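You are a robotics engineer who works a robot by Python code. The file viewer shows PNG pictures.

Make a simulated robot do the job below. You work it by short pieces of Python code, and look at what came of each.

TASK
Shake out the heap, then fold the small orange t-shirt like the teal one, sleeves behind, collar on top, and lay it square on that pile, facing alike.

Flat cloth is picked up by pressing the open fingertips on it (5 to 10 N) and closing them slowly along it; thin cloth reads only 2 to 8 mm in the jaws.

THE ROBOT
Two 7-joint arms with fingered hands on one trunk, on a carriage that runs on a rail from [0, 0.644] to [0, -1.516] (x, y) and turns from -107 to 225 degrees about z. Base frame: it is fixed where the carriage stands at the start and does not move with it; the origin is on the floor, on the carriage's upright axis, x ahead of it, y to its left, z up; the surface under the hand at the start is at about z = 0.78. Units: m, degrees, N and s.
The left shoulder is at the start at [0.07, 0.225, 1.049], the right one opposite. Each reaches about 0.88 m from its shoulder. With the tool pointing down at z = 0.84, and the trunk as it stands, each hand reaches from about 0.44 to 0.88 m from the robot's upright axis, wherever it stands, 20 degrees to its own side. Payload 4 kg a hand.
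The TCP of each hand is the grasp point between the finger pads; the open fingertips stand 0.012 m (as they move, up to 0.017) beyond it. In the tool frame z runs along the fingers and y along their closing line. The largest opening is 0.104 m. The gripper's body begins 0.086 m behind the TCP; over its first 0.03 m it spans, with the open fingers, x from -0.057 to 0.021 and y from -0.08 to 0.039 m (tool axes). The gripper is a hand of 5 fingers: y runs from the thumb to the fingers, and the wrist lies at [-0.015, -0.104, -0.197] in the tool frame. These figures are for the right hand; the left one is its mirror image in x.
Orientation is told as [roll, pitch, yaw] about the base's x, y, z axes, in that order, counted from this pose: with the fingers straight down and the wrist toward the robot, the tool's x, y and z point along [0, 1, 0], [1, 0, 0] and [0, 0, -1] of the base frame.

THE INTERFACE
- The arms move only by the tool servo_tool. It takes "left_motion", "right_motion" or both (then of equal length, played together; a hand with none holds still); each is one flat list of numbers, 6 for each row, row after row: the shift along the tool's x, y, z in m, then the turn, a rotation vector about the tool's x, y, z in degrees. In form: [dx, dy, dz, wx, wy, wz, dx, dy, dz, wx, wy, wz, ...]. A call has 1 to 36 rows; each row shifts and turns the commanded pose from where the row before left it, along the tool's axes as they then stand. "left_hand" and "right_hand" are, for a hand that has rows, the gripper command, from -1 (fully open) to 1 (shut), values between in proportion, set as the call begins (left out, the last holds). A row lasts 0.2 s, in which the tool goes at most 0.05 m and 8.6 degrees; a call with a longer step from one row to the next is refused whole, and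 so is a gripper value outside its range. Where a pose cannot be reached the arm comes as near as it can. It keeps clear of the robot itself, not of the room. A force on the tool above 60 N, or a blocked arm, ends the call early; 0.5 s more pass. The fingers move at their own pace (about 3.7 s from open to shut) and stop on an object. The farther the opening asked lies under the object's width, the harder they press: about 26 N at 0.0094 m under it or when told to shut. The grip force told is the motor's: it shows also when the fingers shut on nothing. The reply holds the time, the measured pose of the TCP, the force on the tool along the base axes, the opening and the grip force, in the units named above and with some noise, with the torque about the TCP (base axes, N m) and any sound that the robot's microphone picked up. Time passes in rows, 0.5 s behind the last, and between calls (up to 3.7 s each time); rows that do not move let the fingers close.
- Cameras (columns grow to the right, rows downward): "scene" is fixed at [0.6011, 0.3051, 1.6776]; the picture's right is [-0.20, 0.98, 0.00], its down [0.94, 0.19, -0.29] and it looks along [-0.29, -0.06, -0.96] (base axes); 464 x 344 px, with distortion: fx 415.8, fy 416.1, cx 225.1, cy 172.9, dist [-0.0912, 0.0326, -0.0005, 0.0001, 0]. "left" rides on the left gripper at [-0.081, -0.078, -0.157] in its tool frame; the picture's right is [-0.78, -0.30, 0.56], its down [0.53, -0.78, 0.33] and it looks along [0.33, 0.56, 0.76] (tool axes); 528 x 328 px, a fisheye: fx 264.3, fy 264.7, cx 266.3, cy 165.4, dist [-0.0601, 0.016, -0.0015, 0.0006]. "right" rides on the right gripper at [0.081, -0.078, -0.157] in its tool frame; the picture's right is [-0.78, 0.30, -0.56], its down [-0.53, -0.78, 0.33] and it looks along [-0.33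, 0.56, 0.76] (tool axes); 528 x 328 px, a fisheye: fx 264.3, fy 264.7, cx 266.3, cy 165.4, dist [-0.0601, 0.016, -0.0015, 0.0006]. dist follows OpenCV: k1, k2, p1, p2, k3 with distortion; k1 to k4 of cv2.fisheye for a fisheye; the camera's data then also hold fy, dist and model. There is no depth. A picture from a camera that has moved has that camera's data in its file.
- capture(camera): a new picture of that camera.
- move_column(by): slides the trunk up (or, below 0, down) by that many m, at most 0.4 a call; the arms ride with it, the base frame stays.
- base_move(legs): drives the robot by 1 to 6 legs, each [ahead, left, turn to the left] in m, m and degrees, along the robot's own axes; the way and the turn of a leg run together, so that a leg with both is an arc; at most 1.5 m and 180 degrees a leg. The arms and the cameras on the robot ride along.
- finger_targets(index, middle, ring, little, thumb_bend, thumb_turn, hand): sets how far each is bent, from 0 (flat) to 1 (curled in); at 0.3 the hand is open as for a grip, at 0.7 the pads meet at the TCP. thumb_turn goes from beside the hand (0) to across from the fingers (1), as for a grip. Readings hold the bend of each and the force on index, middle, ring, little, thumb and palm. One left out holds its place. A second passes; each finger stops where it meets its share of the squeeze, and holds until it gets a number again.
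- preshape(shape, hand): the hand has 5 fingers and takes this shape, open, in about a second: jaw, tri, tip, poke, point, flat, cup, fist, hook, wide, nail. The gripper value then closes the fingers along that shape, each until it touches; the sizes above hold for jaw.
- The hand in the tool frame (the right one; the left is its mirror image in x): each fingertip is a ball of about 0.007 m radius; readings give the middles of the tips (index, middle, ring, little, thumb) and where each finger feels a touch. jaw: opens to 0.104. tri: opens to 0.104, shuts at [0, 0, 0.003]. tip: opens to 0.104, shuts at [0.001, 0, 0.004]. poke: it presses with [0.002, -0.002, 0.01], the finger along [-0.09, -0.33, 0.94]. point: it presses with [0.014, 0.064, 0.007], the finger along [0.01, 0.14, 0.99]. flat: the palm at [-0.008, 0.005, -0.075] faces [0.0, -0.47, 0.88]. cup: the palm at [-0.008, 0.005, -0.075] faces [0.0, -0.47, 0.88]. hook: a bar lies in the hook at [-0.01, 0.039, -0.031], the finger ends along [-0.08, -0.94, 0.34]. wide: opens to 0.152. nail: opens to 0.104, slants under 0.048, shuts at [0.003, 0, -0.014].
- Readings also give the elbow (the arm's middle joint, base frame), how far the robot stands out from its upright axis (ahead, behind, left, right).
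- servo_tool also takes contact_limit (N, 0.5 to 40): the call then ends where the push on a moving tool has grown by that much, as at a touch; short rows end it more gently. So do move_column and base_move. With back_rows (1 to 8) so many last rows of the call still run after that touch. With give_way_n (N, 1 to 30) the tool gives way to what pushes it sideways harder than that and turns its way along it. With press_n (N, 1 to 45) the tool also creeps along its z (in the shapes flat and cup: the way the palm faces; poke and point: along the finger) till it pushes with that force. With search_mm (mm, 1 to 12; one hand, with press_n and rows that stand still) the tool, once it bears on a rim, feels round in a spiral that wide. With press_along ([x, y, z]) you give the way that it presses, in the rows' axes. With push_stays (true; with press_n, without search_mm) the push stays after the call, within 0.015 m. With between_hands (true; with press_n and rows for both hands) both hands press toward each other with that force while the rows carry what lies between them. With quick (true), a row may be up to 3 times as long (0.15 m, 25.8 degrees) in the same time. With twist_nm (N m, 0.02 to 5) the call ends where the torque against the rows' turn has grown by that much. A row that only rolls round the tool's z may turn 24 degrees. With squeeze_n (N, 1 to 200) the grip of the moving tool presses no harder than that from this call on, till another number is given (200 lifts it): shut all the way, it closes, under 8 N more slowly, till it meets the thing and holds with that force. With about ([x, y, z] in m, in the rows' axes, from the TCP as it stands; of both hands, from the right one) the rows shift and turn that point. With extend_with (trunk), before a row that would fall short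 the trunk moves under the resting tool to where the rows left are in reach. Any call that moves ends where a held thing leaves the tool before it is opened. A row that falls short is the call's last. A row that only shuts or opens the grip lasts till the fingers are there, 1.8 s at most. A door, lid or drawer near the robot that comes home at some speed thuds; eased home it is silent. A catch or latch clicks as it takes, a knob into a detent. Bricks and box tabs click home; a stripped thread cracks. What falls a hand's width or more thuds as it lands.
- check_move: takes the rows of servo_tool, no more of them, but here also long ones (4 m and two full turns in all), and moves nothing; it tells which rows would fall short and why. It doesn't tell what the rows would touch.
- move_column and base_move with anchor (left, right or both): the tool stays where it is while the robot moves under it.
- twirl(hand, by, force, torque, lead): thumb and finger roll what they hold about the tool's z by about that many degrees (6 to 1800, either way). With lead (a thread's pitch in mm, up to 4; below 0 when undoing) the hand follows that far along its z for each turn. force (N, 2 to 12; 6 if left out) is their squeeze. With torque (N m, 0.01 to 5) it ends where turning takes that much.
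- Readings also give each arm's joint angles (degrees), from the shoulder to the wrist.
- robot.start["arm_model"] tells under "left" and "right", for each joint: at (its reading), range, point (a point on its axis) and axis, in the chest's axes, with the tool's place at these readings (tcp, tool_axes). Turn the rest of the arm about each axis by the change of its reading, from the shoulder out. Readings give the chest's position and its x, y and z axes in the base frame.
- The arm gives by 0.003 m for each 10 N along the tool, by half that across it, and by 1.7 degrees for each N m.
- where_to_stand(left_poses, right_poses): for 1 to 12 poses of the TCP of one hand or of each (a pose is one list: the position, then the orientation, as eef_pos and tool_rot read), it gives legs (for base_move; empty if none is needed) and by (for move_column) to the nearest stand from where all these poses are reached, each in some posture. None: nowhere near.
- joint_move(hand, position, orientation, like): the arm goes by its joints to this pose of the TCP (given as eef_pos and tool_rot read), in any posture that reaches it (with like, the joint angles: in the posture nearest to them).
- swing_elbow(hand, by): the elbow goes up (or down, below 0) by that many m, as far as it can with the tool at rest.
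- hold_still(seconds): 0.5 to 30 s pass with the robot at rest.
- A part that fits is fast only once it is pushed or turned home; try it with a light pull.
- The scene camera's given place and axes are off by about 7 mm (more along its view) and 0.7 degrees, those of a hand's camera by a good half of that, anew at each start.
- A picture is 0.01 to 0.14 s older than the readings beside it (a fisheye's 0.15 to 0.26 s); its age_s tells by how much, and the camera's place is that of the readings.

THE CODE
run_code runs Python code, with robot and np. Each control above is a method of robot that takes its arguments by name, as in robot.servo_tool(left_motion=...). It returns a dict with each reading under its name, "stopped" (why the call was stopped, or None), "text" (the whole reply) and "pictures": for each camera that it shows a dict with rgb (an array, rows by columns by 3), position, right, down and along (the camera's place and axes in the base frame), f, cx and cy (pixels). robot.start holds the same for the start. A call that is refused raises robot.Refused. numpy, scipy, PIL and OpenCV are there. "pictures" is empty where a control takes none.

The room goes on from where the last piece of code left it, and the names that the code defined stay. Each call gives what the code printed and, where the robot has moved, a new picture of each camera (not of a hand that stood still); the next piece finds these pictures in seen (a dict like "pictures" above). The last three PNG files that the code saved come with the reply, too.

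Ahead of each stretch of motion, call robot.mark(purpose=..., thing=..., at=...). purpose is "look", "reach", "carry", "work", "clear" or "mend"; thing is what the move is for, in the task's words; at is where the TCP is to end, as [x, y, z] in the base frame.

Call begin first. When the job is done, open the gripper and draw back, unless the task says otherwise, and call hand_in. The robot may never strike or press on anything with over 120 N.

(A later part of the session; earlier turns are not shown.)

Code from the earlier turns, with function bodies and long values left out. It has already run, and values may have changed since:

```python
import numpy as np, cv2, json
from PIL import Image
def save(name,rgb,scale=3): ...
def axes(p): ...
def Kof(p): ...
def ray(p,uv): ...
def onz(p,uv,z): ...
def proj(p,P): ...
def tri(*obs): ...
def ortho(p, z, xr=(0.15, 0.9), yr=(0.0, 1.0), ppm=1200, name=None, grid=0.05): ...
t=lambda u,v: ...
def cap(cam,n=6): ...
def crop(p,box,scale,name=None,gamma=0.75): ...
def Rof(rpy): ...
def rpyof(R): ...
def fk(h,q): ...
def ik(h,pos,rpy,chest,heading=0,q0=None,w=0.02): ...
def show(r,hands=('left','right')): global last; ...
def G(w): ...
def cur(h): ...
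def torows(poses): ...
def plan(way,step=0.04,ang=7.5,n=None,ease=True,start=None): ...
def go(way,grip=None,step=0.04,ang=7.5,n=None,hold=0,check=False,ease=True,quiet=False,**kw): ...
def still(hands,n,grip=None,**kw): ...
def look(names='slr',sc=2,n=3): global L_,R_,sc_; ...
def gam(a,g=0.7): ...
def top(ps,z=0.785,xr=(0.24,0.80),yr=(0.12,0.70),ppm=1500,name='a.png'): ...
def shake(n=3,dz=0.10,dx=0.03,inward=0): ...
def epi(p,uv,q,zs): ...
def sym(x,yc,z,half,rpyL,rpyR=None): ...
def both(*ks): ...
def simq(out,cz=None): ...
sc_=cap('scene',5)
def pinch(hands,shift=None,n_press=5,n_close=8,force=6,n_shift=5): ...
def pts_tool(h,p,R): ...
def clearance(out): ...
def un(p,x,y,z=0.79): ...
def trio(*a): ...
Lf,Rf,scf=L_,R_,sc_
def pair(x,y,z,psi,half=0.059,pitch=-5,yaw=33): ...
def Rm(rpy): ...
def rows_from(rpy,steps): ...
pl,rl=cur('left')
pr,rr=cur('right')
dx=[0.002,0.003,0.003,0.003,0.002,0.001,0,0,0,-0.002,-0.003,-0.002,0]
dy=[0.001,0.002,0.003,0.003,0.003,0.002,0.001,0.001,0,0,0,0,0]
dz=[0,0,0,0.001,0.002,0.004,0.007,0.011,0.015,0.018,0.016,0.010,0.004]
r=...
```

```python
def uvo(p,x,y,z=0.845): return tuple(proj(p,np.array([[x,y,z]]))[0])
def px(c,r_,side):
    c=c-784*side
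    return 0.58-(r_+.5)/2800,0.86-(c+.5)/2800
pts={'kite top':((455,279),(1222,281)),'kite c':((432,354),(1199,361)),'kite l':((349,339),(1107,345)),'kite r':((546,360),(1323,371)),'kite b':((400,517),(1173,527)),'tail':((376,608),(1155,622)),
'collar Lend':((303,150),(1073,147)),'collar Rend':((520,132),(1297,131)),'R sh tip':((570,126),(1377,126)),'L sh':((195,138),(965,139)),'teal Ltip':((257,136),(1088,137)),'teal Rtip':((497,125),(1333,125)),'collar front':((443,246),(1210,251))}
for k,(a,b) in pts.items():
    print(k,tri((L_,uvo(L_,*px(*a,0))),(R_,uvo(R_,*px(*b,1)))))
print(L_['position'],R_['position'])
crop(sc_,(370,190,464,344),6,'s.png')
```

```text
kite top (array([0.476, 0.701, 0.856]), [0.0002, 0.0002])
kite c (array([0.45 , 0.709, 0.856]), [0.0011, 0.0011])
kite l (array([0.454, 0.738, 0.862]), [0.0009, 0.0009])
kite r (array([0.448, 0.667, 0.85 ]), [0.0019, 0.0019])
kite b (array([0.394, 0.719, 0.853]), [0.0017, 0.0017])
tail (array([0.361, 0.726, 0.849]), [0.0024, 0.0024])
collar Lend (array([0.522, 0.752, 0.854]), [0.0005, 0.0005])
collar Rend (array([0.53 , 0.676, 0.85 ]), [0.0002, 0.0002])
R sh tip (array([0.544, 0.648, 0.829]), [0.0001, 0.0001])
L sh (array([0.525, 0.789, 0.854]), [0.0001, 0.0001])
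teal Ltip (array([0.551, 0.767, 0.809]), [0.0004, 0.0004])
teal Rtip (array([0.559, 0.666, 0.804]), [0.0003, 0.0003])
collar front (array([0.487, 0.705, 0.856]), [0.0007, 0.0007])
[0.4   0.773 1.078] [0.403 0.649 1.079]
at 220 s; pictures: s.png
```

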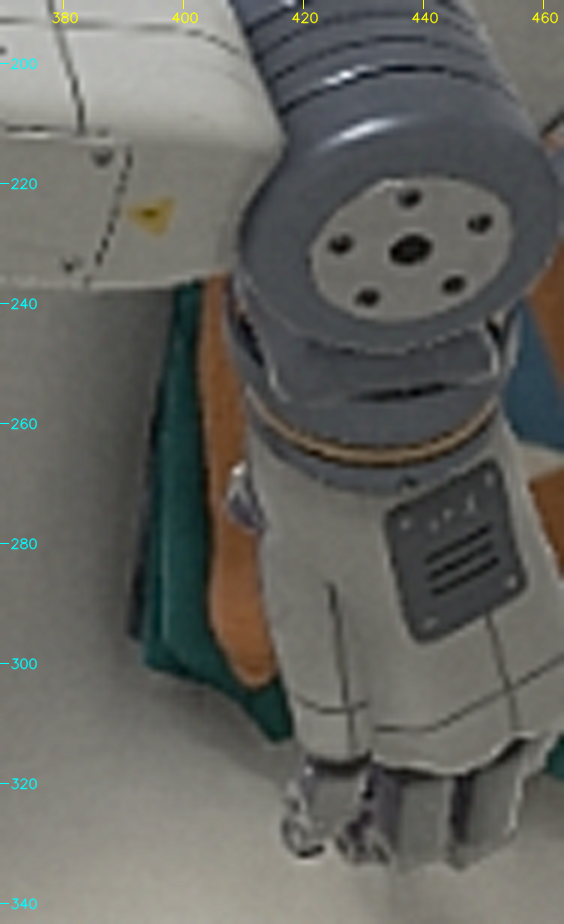

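```python
look('',n=10)
from scipy import ndimage as ndi
xr=(0.32,0.57);yr=(0.60,0.83);ppm=1200
zs=np.arange(0.80,0.885,0.002)
def hp(im):
    g=np.log(im.astype(np.float32).mean(2)+5);return ndi.gaussian_filter(g,0.8)-ndi.gaussian_filter(g,5)
S=[]
for z in zs:
    a=hp(ortho(L_,z,xr=xr,yr=yr,ppm=ppm,grid=0));b=hp(ortho(R_,z,xr=xr,yr=yr,ppm=ppm,grid=0))
    best=None
    for sh in (-4,-3,-2,-1,0,1):
        bb=np.roll(b,sh,0)
        n=ndi.gaussian_filter(a*bb,7)/np.sqrt(ndi.gaussian_filter(a*a,7)*ndi.gaussian_filter(bb*bb,7)+1e-12)
        best=n if best is None else np.maximum(best,n)
    S.append(best)
S=np.array(S);Z=zs[S.argmax(0)];C=S.max(0)
col=cv2.applyColorMap(((Z-0.80)/0.085*255).astype(np.uint8),cv2.COLORMAP_JET)[:,:,::-1].copy();col[C<0.45]=0
Image.fromarray(np.hstack([cv2.resize(col,None,fx=2.5,fy=2.5,interpolation=0),cv2.resize(gam(ortho(R_,0.853,xr=xr,yr=yr,ppm=ppm)),None,fx=2.5,fy=2.5)])).save('a.png')
for x in np.arange(0.54,0.33,-0.02):
    print('%.2f'%x,' '.join(('%3d'%round((Z[int((xr[1]-x)*ppm),int((yr[1]-y)*ppm)]-0.8)*1000) if C[int((xr[1]-x)*ppm),int((yr[1]-y)*ppm)]>0.45 else '  .') for y in np.arange(0.81,0.61,-0.01)))
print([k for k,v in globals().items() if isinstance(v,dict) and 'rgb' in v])
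```

```text
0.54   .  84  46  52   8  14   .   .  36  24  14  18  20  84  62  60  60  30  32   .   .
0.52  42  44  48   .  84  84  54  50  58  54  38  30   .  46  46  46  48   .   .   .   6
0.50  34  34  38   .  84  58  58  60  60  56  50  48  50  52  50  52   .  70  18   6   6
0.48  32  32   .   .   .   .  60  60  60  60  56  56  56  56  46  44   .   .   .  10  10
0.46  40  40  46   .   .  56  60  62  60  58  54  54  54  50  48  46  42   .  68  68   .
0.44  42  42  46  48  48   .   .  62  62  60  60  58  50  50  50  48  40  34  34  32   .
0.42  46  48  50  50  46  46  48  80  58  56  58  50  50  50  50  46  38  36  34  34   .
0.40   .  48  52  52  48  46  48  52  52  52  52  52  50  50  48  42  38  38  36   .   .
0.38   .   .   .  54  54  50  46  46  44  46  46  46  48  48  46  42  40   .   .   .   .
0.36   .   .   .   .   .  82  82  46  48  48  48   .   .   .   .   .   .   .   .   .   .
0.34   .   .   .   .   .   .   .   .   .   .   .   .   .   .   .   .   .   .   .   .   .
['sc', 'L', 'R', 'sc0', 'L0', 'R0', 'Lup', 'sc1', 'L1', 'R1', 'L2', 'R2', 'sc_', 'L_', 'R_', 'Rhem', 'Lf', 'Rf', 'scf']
at 220 s; pictures: a.png
```

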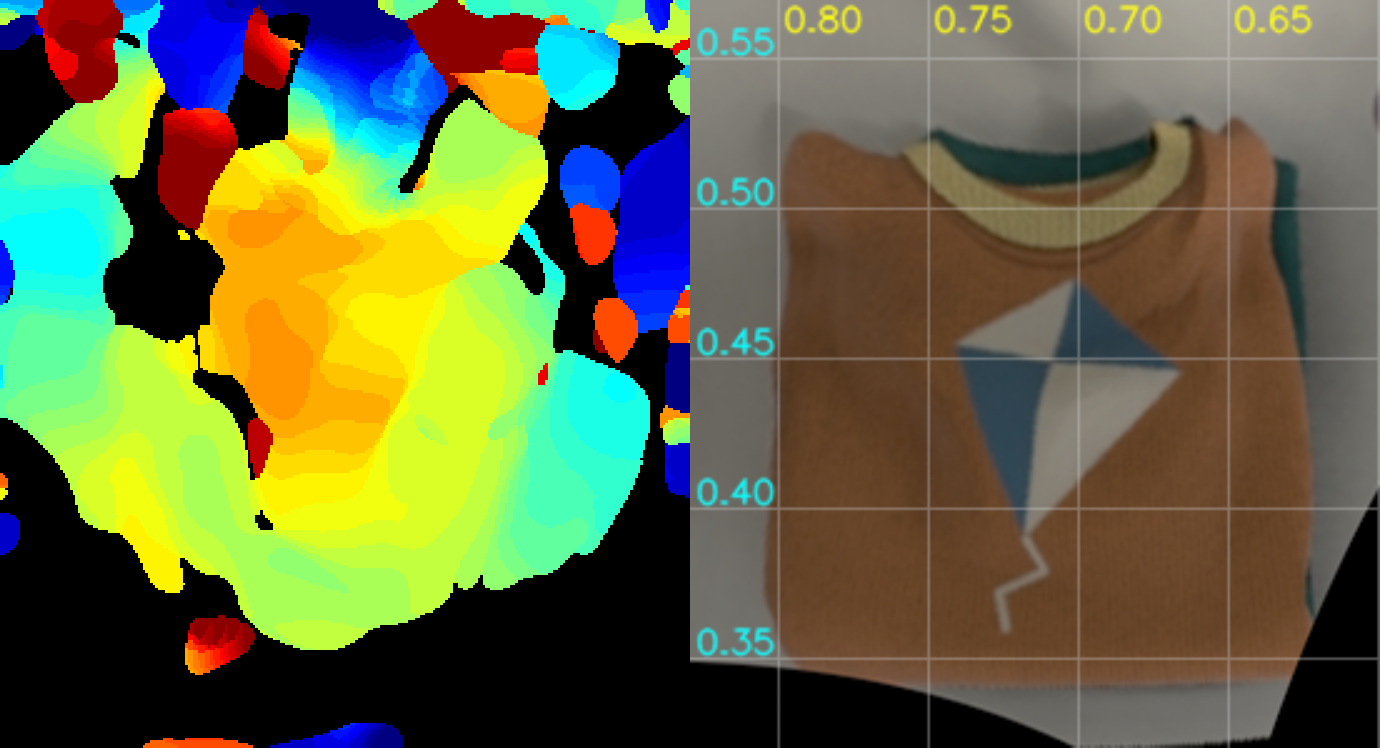

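```python
for k in ('Lf','Rf','scf','L2','R2','L1','R1','L0','R0','Lup'): print(k,globals()[k]['position'])
top([Lf,Rf],z=0.81,xr=(0.28,0.66),yr=(0.22,0.60),ppm=2000,name='a.png')
import os
fs=sorted(os.listdir('.'),key=lambda f:os.path.getmtime(f));print(len(fs),fs[-40:])
```

```text
Lf [0.56  0.453 1.026]
Rf [0.559 0.344 1.026]
scf [0.601 0.305 1.678]
L2 [0.29  0.429 0.949]
R2 [0.222 0.327 0.953]
L1 [0.28  0.465 1.147]
R1 [0.239 0.305 1.157]
L0 [0.281 0.431 1.236]
R0 [0.441 0.112 1.219]
Lup [0.281 0.431 1.535]
19 ['now.json', 'printed.txt', 'scene0.png', 'right0.png', 'left0.png', 'pile.png', 'p1.png', 'p2.png', 'l.png', 'r.png', 'b.png', 'c.png', 's.png', 'pics', '.new', '.shown', '.mark', '.link', 'a.png']
at 220 s; pictures: a.png
```

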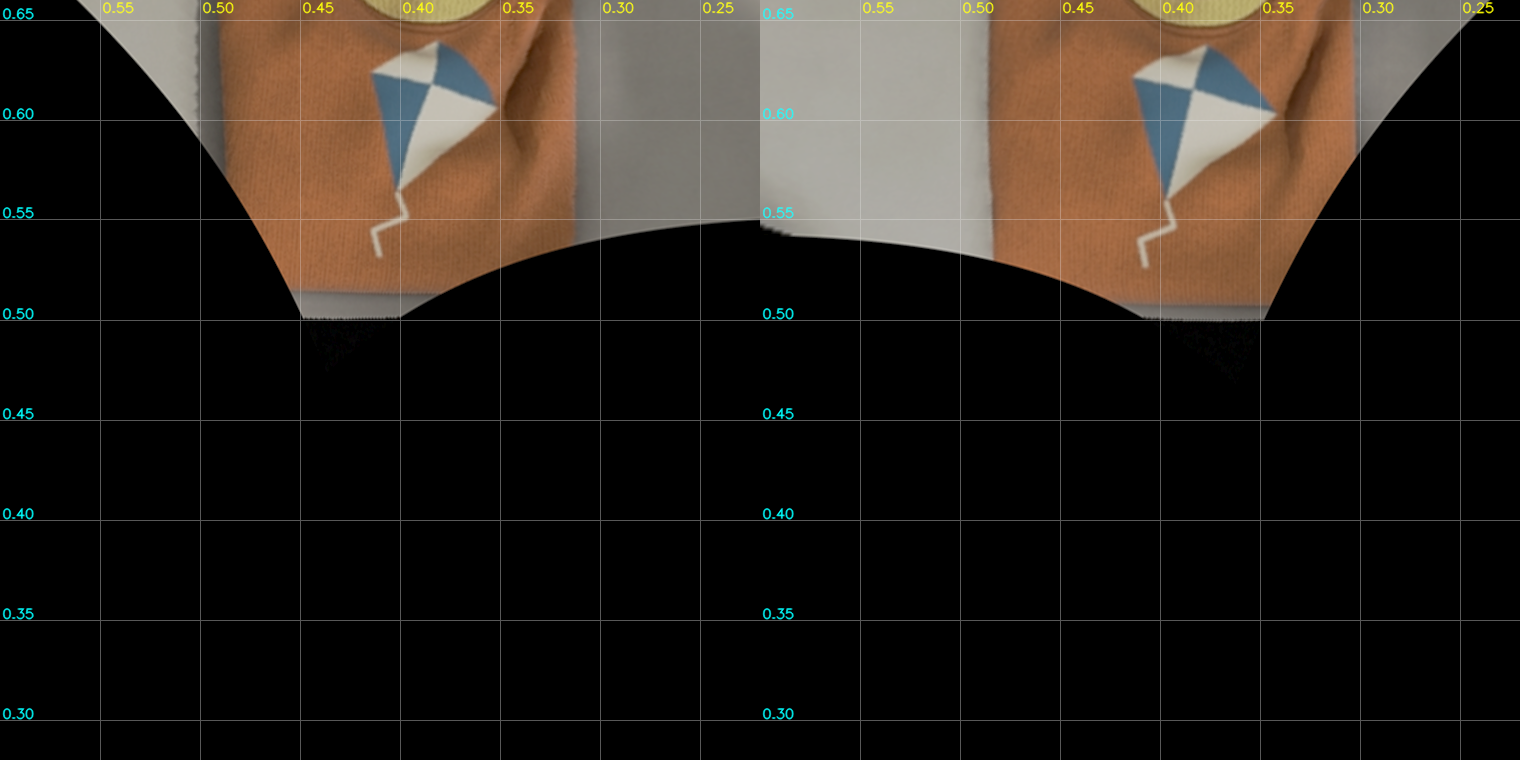

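```python
robot.mark(purpose='work',thing='small orange t-shirt',at=[0.476,0.633,0.839])
w={'right':[([0.476,0.633,0.868],[0,-3,55])]}
go(w,check=True,step=0.025)
go(w,step=0.025)
p,rr=cur('right')
r=robot.servo_tool(right_motion=rows_from(rr,[[0,0,-(p[2]-0.839)/6]]*6),contact_limit=4)
show(r,hands=('right',));look('lr')
top([L_,R_],z=0.845,xr=(0.30,0.58),yr=(0.58,0.86),ppm=2800,name='a.png')
```

```text
4 rows every row is in reach
right fingertips at the last pose, as now bent (base frame): [[0.494, 0.668, 0.866], [0.508, 0.659, 0.866], [0.522, 0.649, 0.87], [0.535, 0.642, 0.882], [0.453, 0.6, 0.863]]
t 221.6 stopped None base [0.0025, 0.3426, 25.8] chest z 1.2799
  right [0.4758, 0.6329, 0.868] [0.0, -3.0, 54.9] F [0.2, -0.2, -0.3] open 0.0659 grip 0.0 ff [0.0, 0.1, 0.0, 0.0, 0.0, 0.1] 
     q [56.2, 18.5, -84.3, 90.4, 26.9, -57.3, 53.2] elb [0.447, 0.213, 1.099]
  > right joints allow a turn about the tool's z of: [100.0, -130.0]
t 223.8 stopped stopped in row 6 (right hand): the force on the tool changed by as much as was asked; the commanded pose now lies on the row's line, as far along as the tool got base [0.0025, 0.3426, 25.8] chest z 1.2799
  right [0.4758, 0.6333, 0.8421] [0.2, -3.1, 54.8] F [0.2, -0.3, 2.1] open 0.0653 grip 0.0 ff [0.0, 0.1, 0.0, 0.1, 0.0, 0.1] 
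     q [53.8, 17.6, -84.7, 87.2, 24.5, -54.4, 53.4] elb [0.439, 0.215, 1.086]
  > right joints allow a turn about the tool's z of: [90.0, -40.0]
  > stopped in row 6 (right hand): the force on the tool changed by as much as was asked; the commanded pose now lies on the row's line, as far along as the tool got
at 224 s; pictures: scene, right, l.png, r.png, a.png
```

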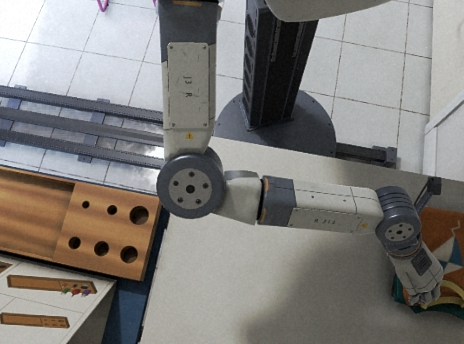

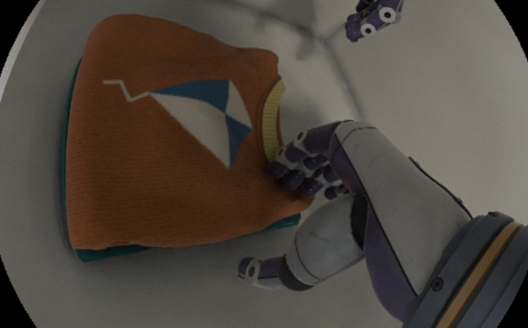

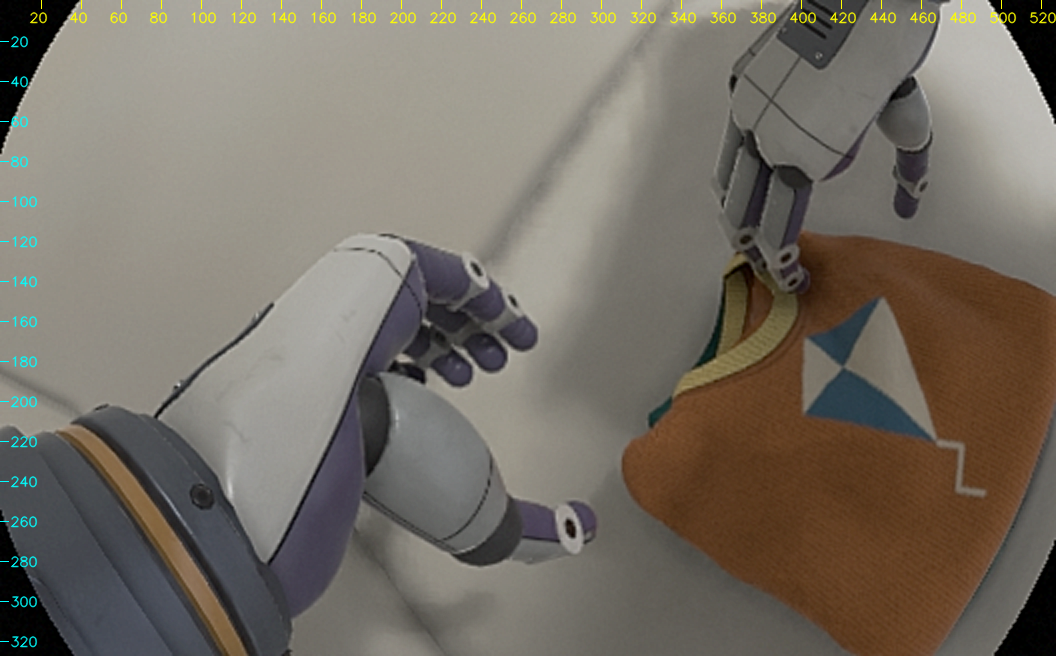

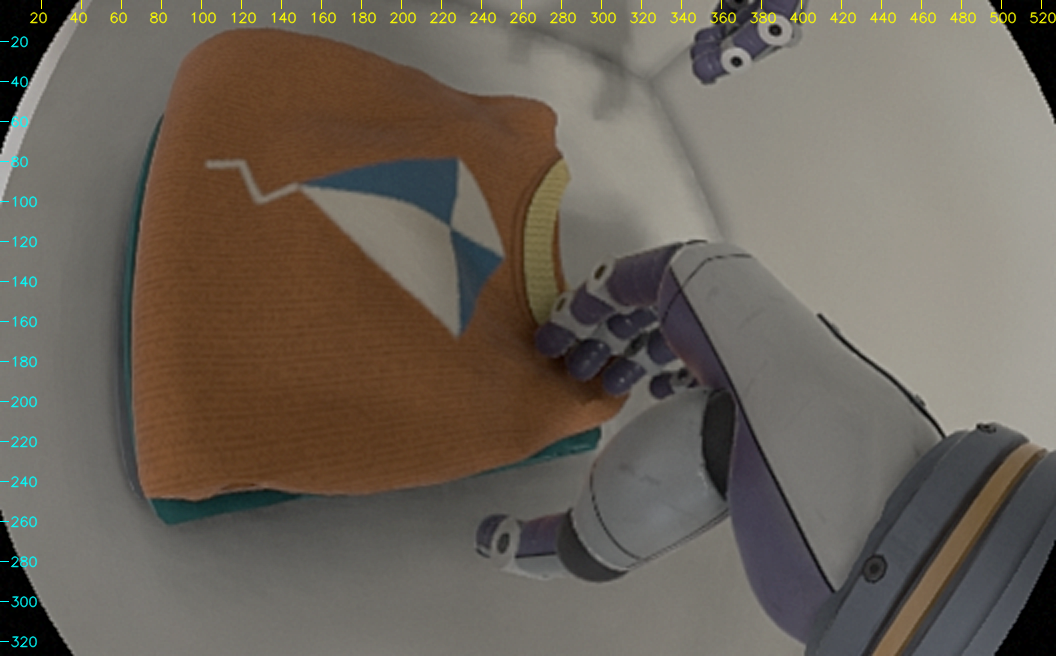

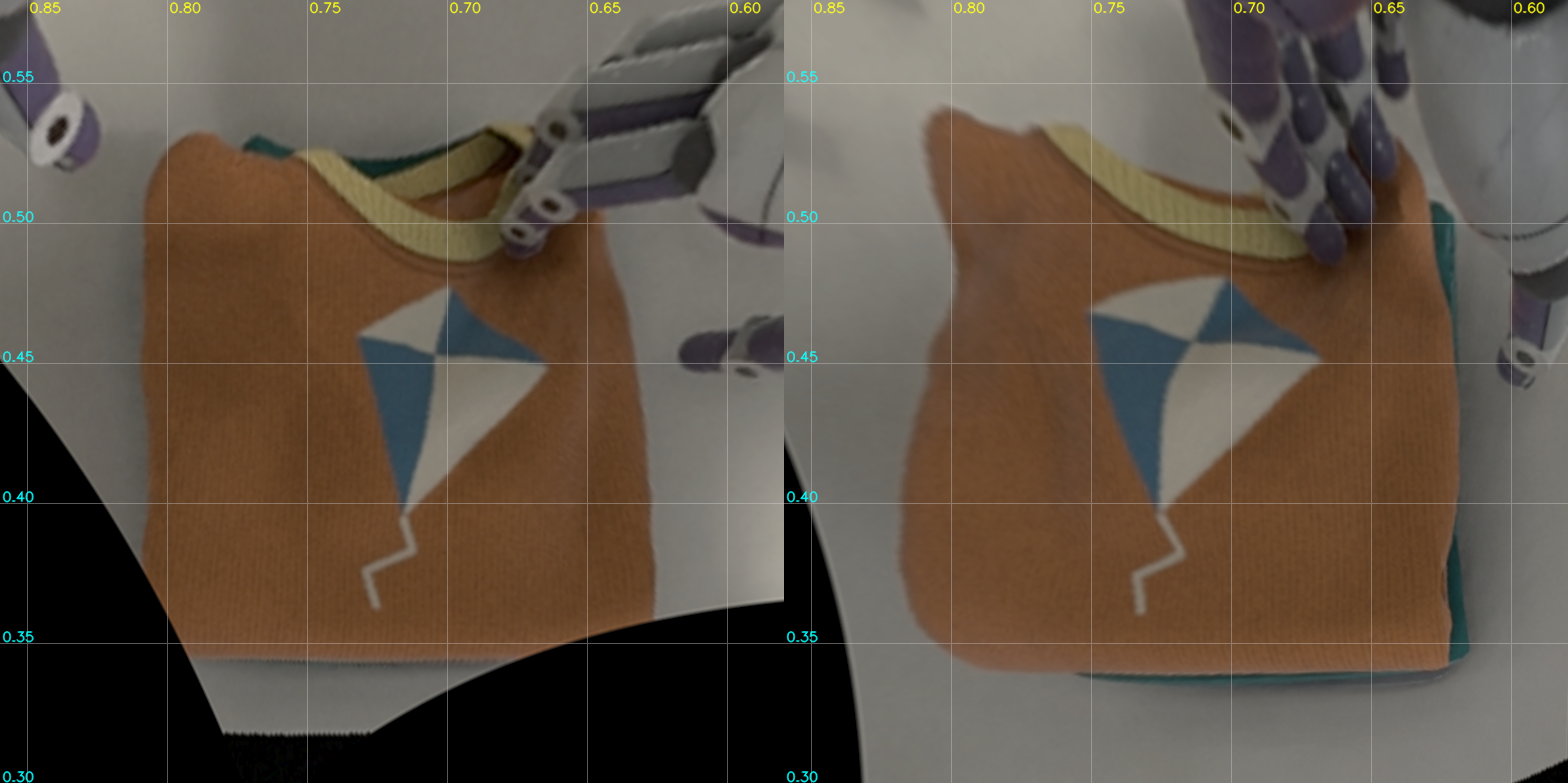

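```python
robot.mark(purpose='work',thing='small orange t-shirt',at=[0.48,0.615,0.90])
p,rr=cur('right')
st=[[0.0005,-0.002,0.0005],[0.001,-0.003,0],[0.001,-0.003,0],[0.001,-0.003,0],[0.001,-0.003,0.001],[0.0005,-0.002,0.004],[0,-0.001,0.009],[0,0,0.015],[0,0,0.016],[0,0,0.010],[0,0,0.004]]
r=robot.servo_tool(right_motion=rows_from(rr,st))
show(r,hands=('right',));look('lr',n=5)
top([L_,R_],z=0.845,xr=(0.30,0.58),yr=(0.58,0.86),ppm=2800,name='a.png')
```

```text
t 226.5 stopped None base [0.0025, 0.3426, 25.8] chest z 1.279
  right [0.4802, 0.6159, 0.9014] [0.2, -2.9, 54.8] F [-0.2, 0.0, -0.2] open 0.0654 grip 0.0 ff [0.0, 0.0, 0.1, 0.1, 0.0, 0.0] 
     q [58.4, 22.2, -82.6, 96.6, 30.0, -60.8, 52.4] elb [0.458, 0.195, 1.112]
  > right joints allow a turn about the tool's z of: [150.0, -150.0]
at 227 s; pictures: scene, right, l.png, r.png, a.png
```

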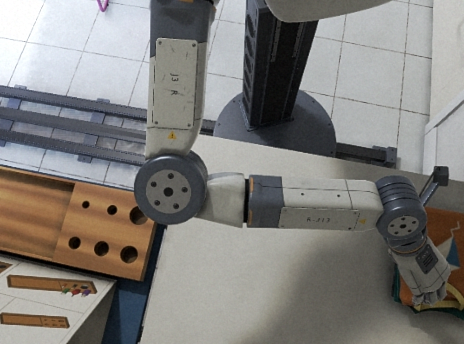

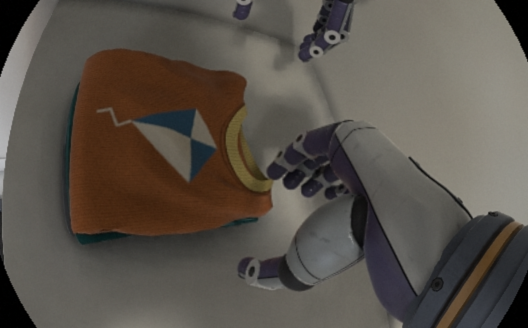

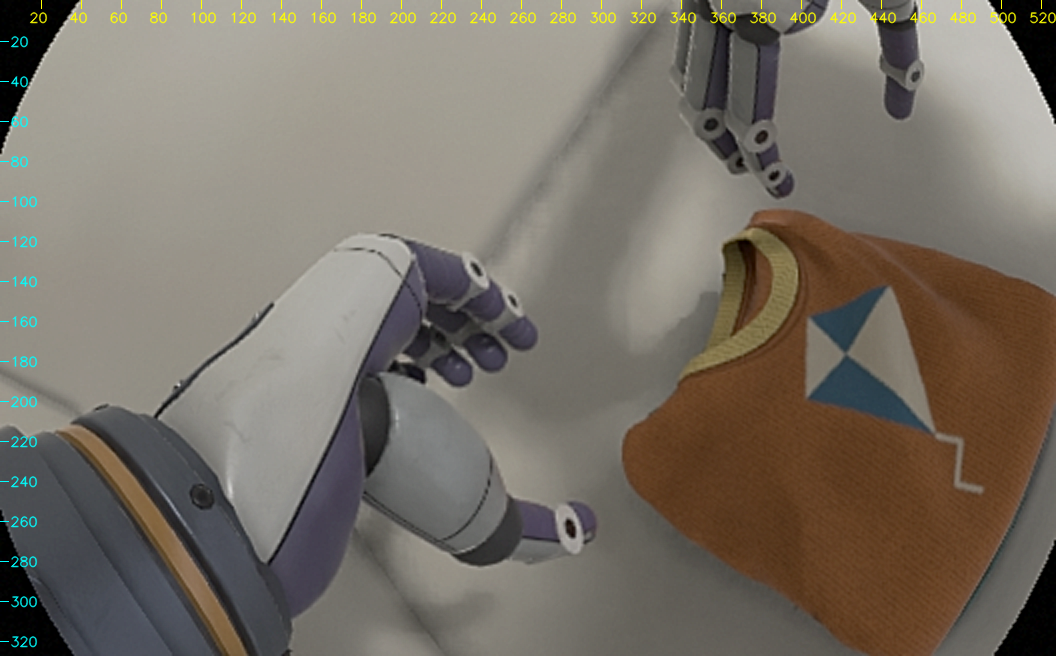

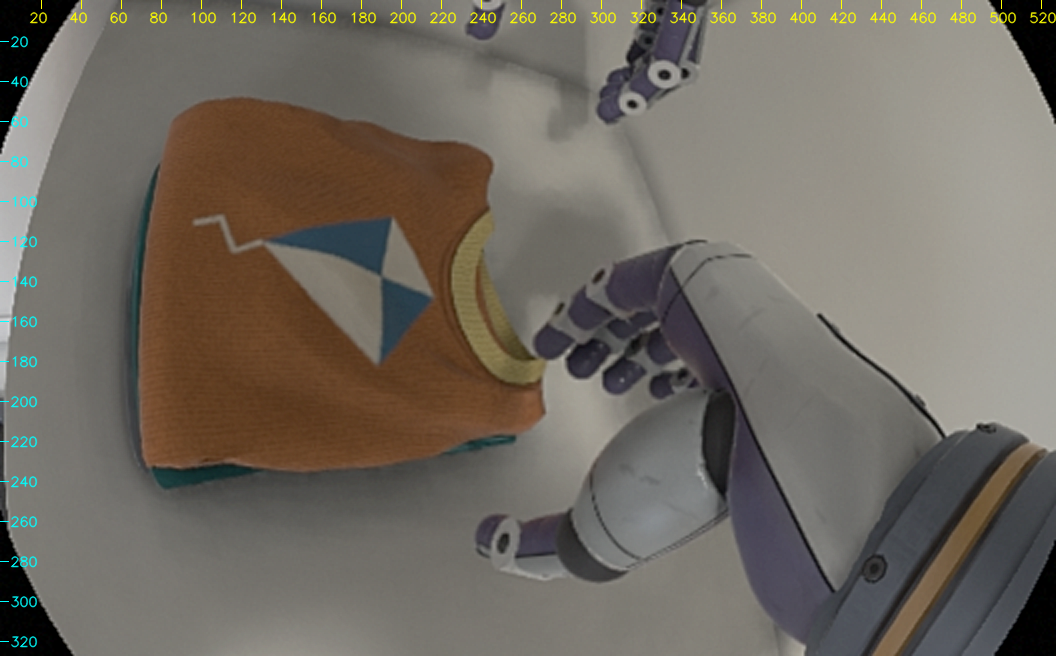

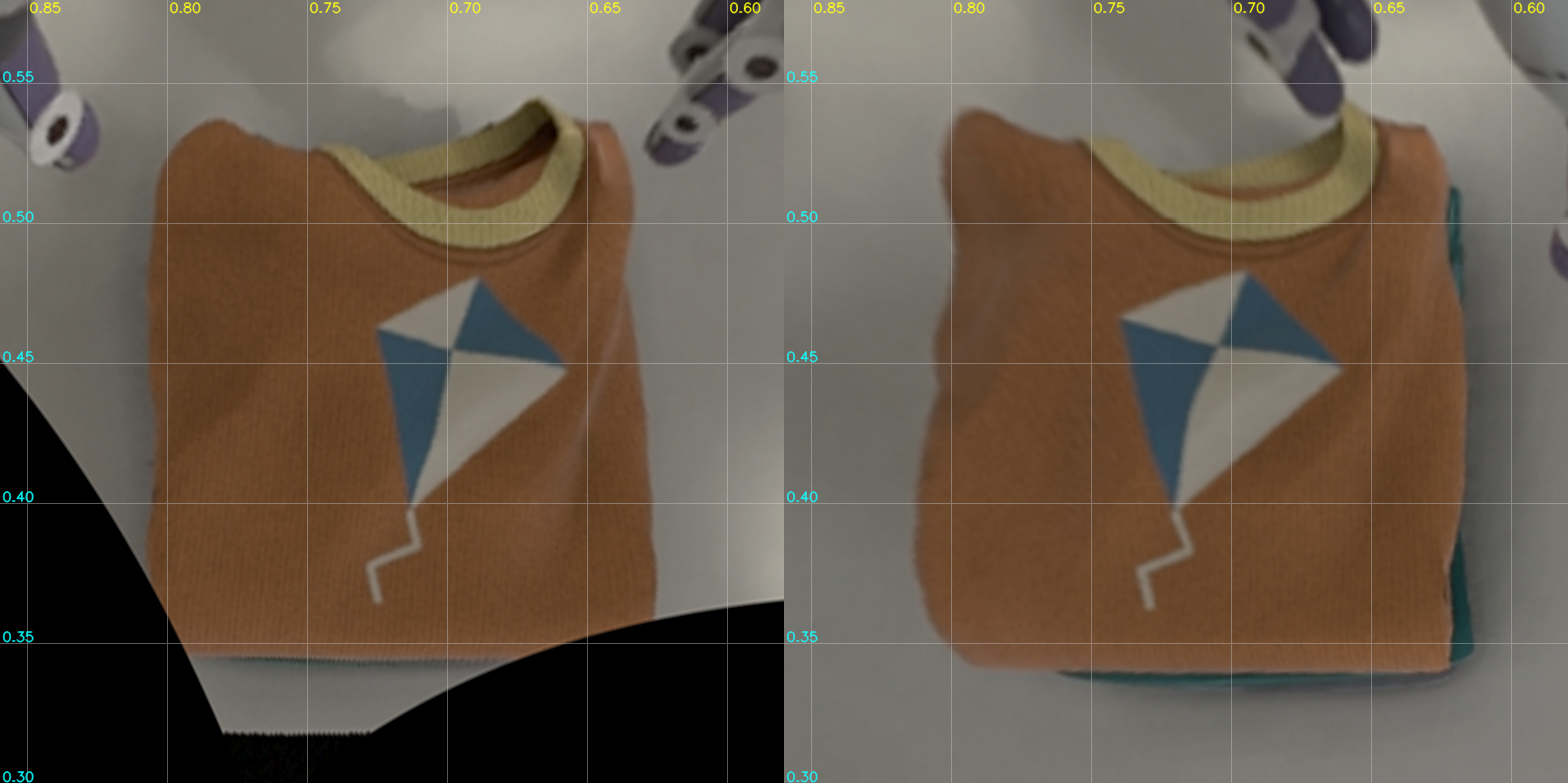

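```python
look('',n=12)
pts={'kite top':((478,277),(1247,271)),'kite c':((452,349),(1218,346)),'kite l':((376,328),(1119,317)),'kite r':((566,369),(1342,368)),'kite b':((410,510),(1175,510)),'tail':((377,602),(1150,608)),
'collar Lend':((328,147),(1096,140)),'collar Rend':((540,99),(1345,103)),'R sh tip':((609,123),(1424,127)),'L sh':((218,121),(975,108)),'collar front':((480,247),(1250,240))}
for k,(a,b) in pts.items():
    print(k,tri((L_,uvo(L_,*px(*a,0))),(R_,uvo(R_,*px(*b,1)))))
def rib(p,x,y,z,h=0.022):
    im=ortho(p,z,xr=(x-h,x+h),yr=(y-h,y+h),ppm=2400,grid=0).astype(float)[:,:,0]
    im=im-ndi.gaussian_filter(im,5);n=im.shape[0];im=im[:n,:n] if im.shape[1]>=n else im[:im.shape[1]]
    w=np.hanning(im.shape[0])[:,None]*np.hanning(im.shape[1])[None]
    F=np.abs(np.fft.fftshift(np.fft.fft2(im*w,(1024,1024))));fy,fx=np.mgrid[-512:512,-512:512]/1024
    F[(np.hypot(fx,fy)<0.07)|(fx<=0)|(np.abs(fy)>np.abs(fx))]=0
    i=np.unravel_index(F.argmax(),F.shape)
    return round(-np.degrees(np.arctan2(fy[i],fx[i])),1),round(1/np.hypot(fx[i],fy[i])/2.4,1)
for x,y,z in ((0.37,0.68,0.846),(0.37,0.76,0.85),(0.40,0.66,0.843),(0.42,0.765,0.848),(0.49,0.755,0.858),(0.45,0.765,0.852)):
    print((x,y),rib(L_,x,y,z),rib(R_,x,y,z))
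top([R_],z=0.81,xr=(0.30,0.58),yr=(0.58,0.86),ppm=2800,name='b.png')
crop(L_,(290,90,528,328),4,'c.png')
```

```text
kite top (array([0.479, 0.691, 0.852]), [0.0003, 0.0003])
kite c (array([0.453, 0.701, 0.852]), [0.0002, 0.0002])
kite l (array([0.459, 0.729, 0.861]), [0.0002, 0.0002])
kite r (array([0.447, 0.659, 0.848]), [0.0001, 0.0001])
kite b (array([0.397, 0.716, 0.853]), [0.0007, 0.0007])
tail (array([0.364, 0.726, 0.849]), [0.0014, 0.0014])
collar Lend (array([0.524, 0.743, 0.852]), [0.0004, 0.0004])
collar Rend (array([0.551, 0.662, 0.836]), [0.0003, 0.0003])
R sh tip (array([0.545, 0.634, 0.831]), [0.0008, 0.0008])
L sh (array([0.531, 0.781, 0.856]), [0.0008, 0.0008])
collar front (array([0.49 , 0.69 , 0.851]), [0.0005, 0.0005])
(0.37, 0.68) (np.float64(-3.0), np.float64(2.5)) (np.float64(-3.0), np.float64(2.7))
(0.37, 0.76) (np.float64(-6.2), np.float64(2.6)) (np.float64(-34.8), np.float64(5.9))
(0.4, 0.66) (np.float64(5.6), np.float64(5.9)) (np.float64(0.7), np.float64(2.6))
(0.42, 0.765) (np.float64(-5.4), np.float64(2.5)) (np.float64(34.0), np.float64(4.4))
(0.49, 0.755) (np.float64(-3.7), np.float64(2.5)) (np.float64(31.9), np.float64(5.9))
(0.45, 0.765) (np.float64(-3.7), np.float64(2.5)) (np.float64(33.1), np.float64(5.7))
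at 227 s; pictures: b.png, c.png
```

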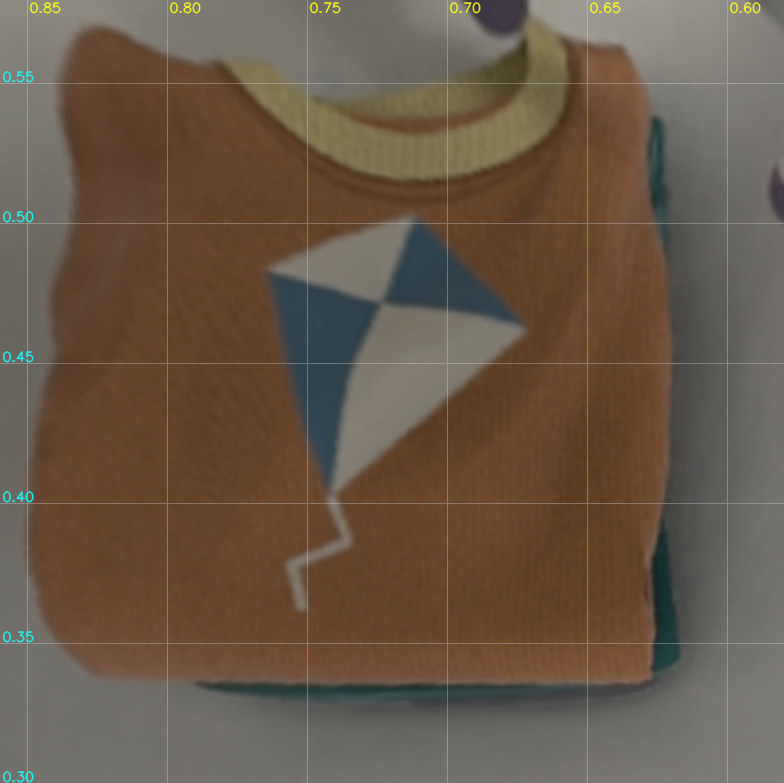

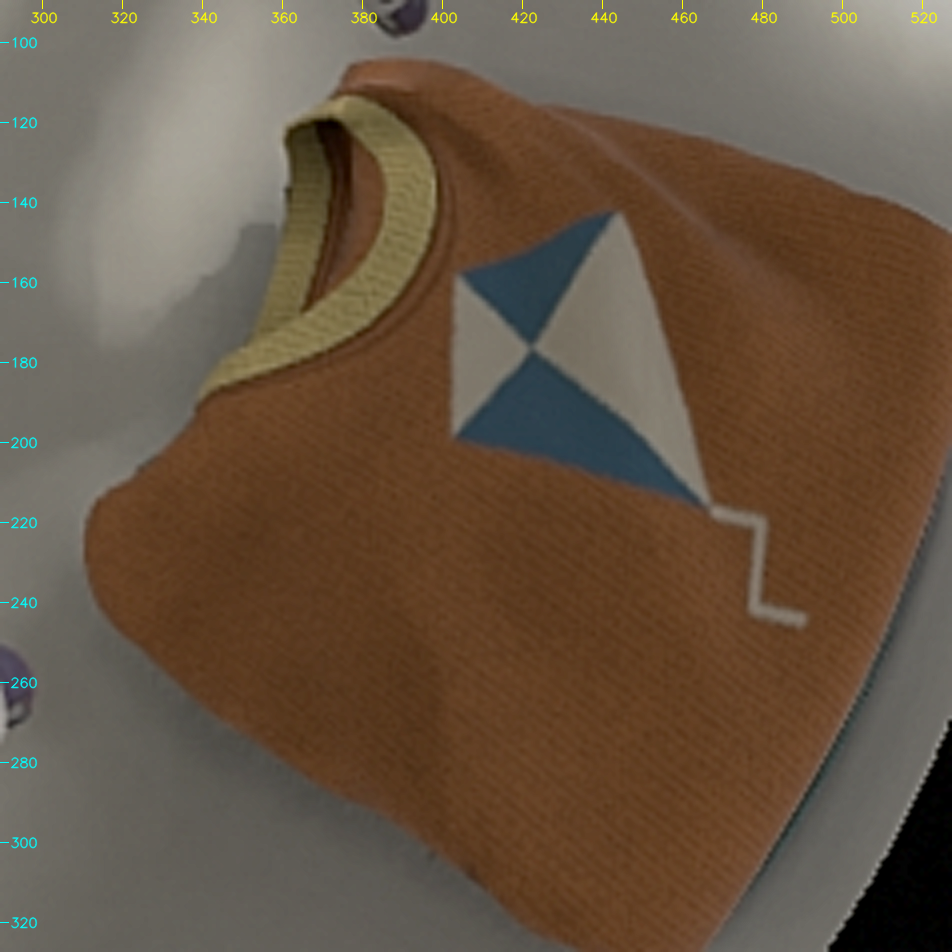

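```python
robot.mark(purpose='work',thing='small orange t-shirt',at=[0.474,0.788,0.845])
w={'left':[([0.474,0.788,0.876],[0,-3,-45])]}
out=go(w,check=True,step=0.025)
try: print(clearance(out))
except Exception as e: print('cl',e)
go(w,step=0.025)
p,rl=cur('left')
r=robot.servo_tool(left_motion=rows_from(rl,[[0,0,-(p[2]-0.841)/7]]*7),contact_limit=3.5)
show(r,hands=('left',));look('lr')
top([L_,R_],z=0.845,xr=(0.30,0.58),yr=(0.58,0.86),ppm=2800,name='a.png')
```

```text
3 rows every row is in reach
left fingertips at the last pose, as now bent (base frame): [[0.498, 0.755, 0.874], [0.509, 0.768, 0.874], [0.521, 0.779, 0.878], [0.533, 0.789, 0.89], [0.445, 0.817, 0.871]]
cl 'right'
t 227.5 stopped None base [0.0025, 0.3426, 25.8] chest z 1.2791
  left [0.4736, 0.7882, 0.8761] [0.1, -3.2, -44.9] F [0.3, 0.2, 0.3] open 0.063 grip 0.1 ff [0.1, 0.1, 0.0, 0.1, 0.0, 0.0] 
     q [39.2, 26.2, -28.3, 67.7, 71.5, -74.5, -60.5] elb [0.093, 0.798, 1.051]
  > left joints allow a turn about the tool's z of: [60.0, -210.0]
t 229.3 stopped None base [0.0025, 0.3426, 25.8] chest z 1.2791
  left [0.4738, 0.7881, 0.8416] [0.1, -3.2, -44.8] F [0.3, -0.2, 1.3] open 0.063 grip 0.1 ff [0.1, 0.0, 0.0, 0.1, 0.1, 0.0] 
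     q [38.2, 24.5, -28.5, 62.7, 71.3, -71.5, -65.0] elb [0.095, 0.789, 1.044]
  > left joints allow a turn about the tool's z of: [50.0, -200.0]
at 230 s; pictures: scene, left, l.png, r.png, a.png
```

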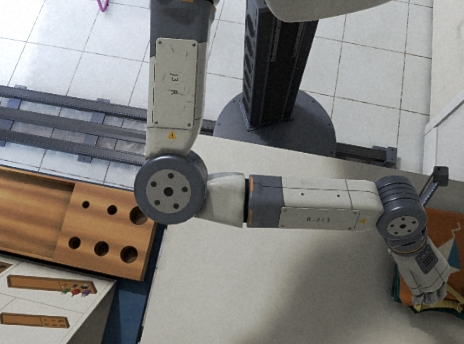

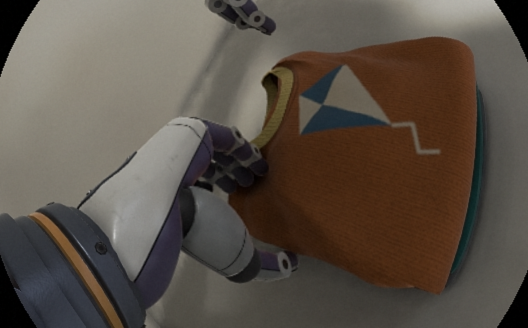

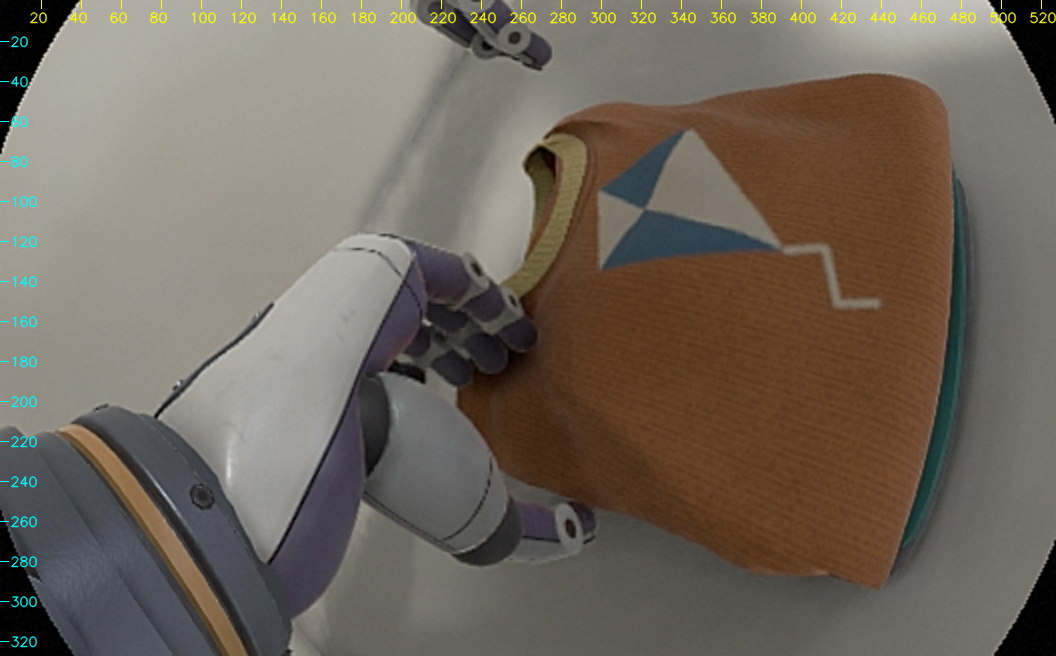

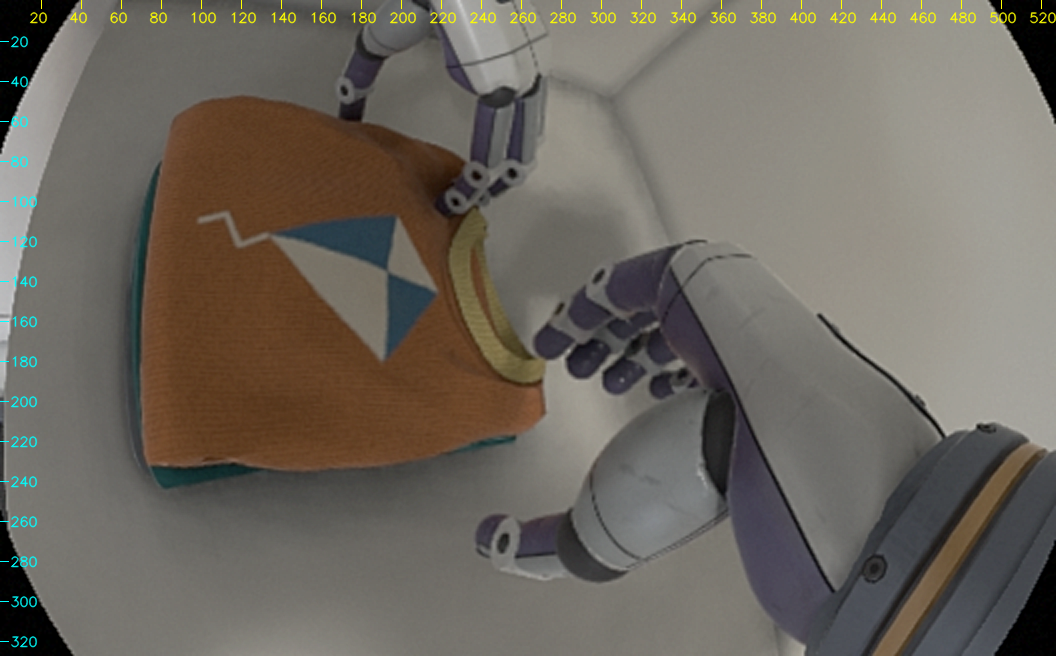

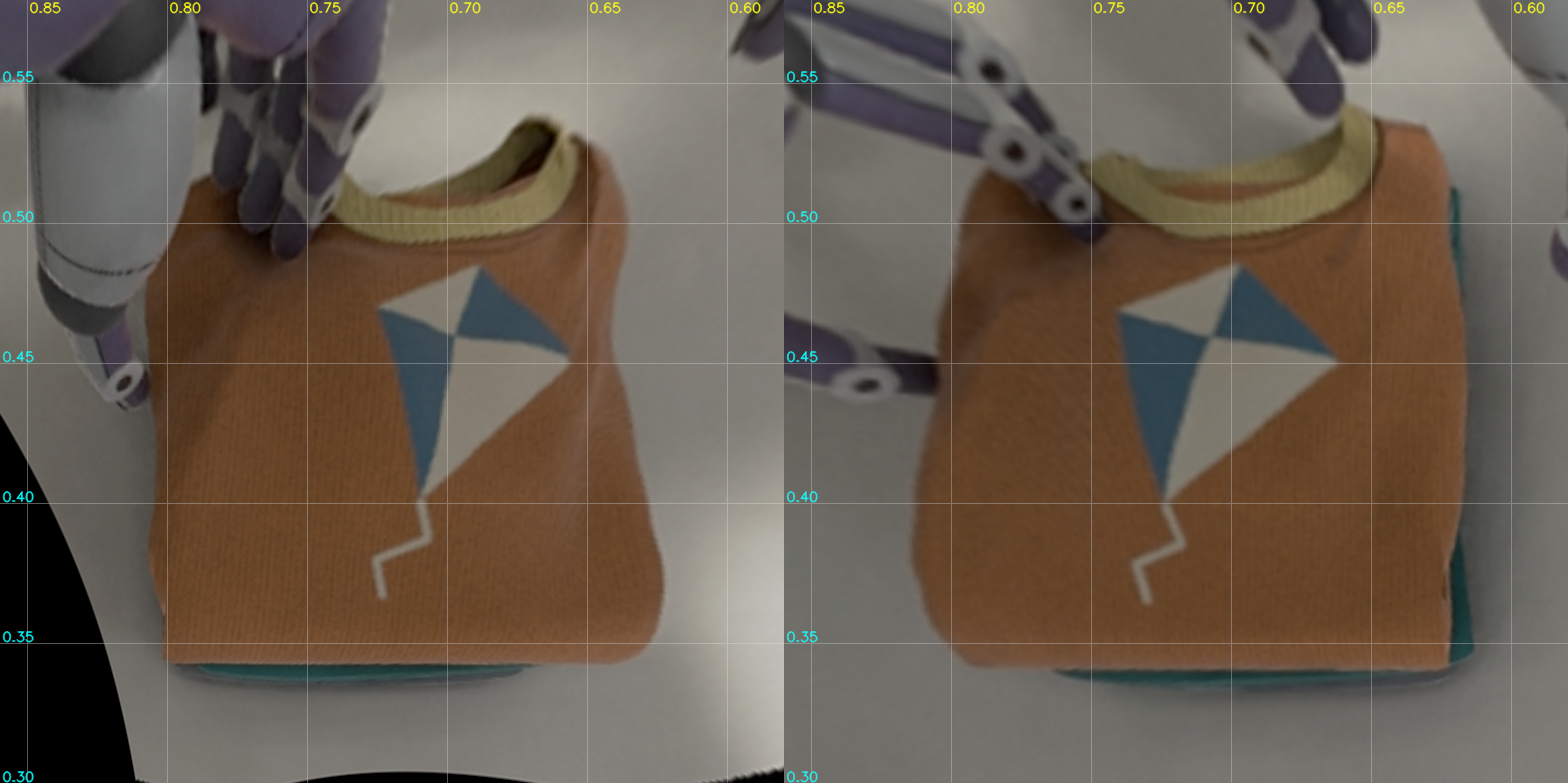

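```python
robot.mark(purpose='work',thing='small orange t-shirt',at=[0.48,0.80,0.905])
p,rl=cur('left')
st=[[0.001,0.002,0],[0.0012,0.0025,0],[0.0012,0.0025,0],[0.0012,0.0025,0],[0.001,0.002,0.001],[0.0005,0.001,0.004],[0,0,0.009],[0,0,0.016],[0,0,0.017],[0,0,0.012],[0,0,0.005]]
r=robot.servo_tool(left_motion=rows_from(rl,st))
show(r,hands=('left',));look('lr',n=6)
top([L_,R_],z=0.845,xr=(0.30,0.58),yr=(0.58,0.86),ppm=2800,name='a.png')
```

```text
t 232.1 stopped None base [0.0025, 0.3426, 25.8] chest z 1.279
  left [0.48, 0.8005, 0.9046] [0.0, -3.0, -44.8] F [0.5, -0.1, 0.0] open 0.0635 grip 0.1 ff [0.1, 0.0, 0.1, 0.0, 0.0, 0.1] 
     q [42.3, 26.6, -27.6, 67.1, 71.9, -77.4, -59.6] elb [0.102, 0.805, 1.063]
  > left joints allow a turn about the tool's z of: [60.0, -210.0]
at 232 s; pictures: scene, left, l.png, r.png, a.png
```

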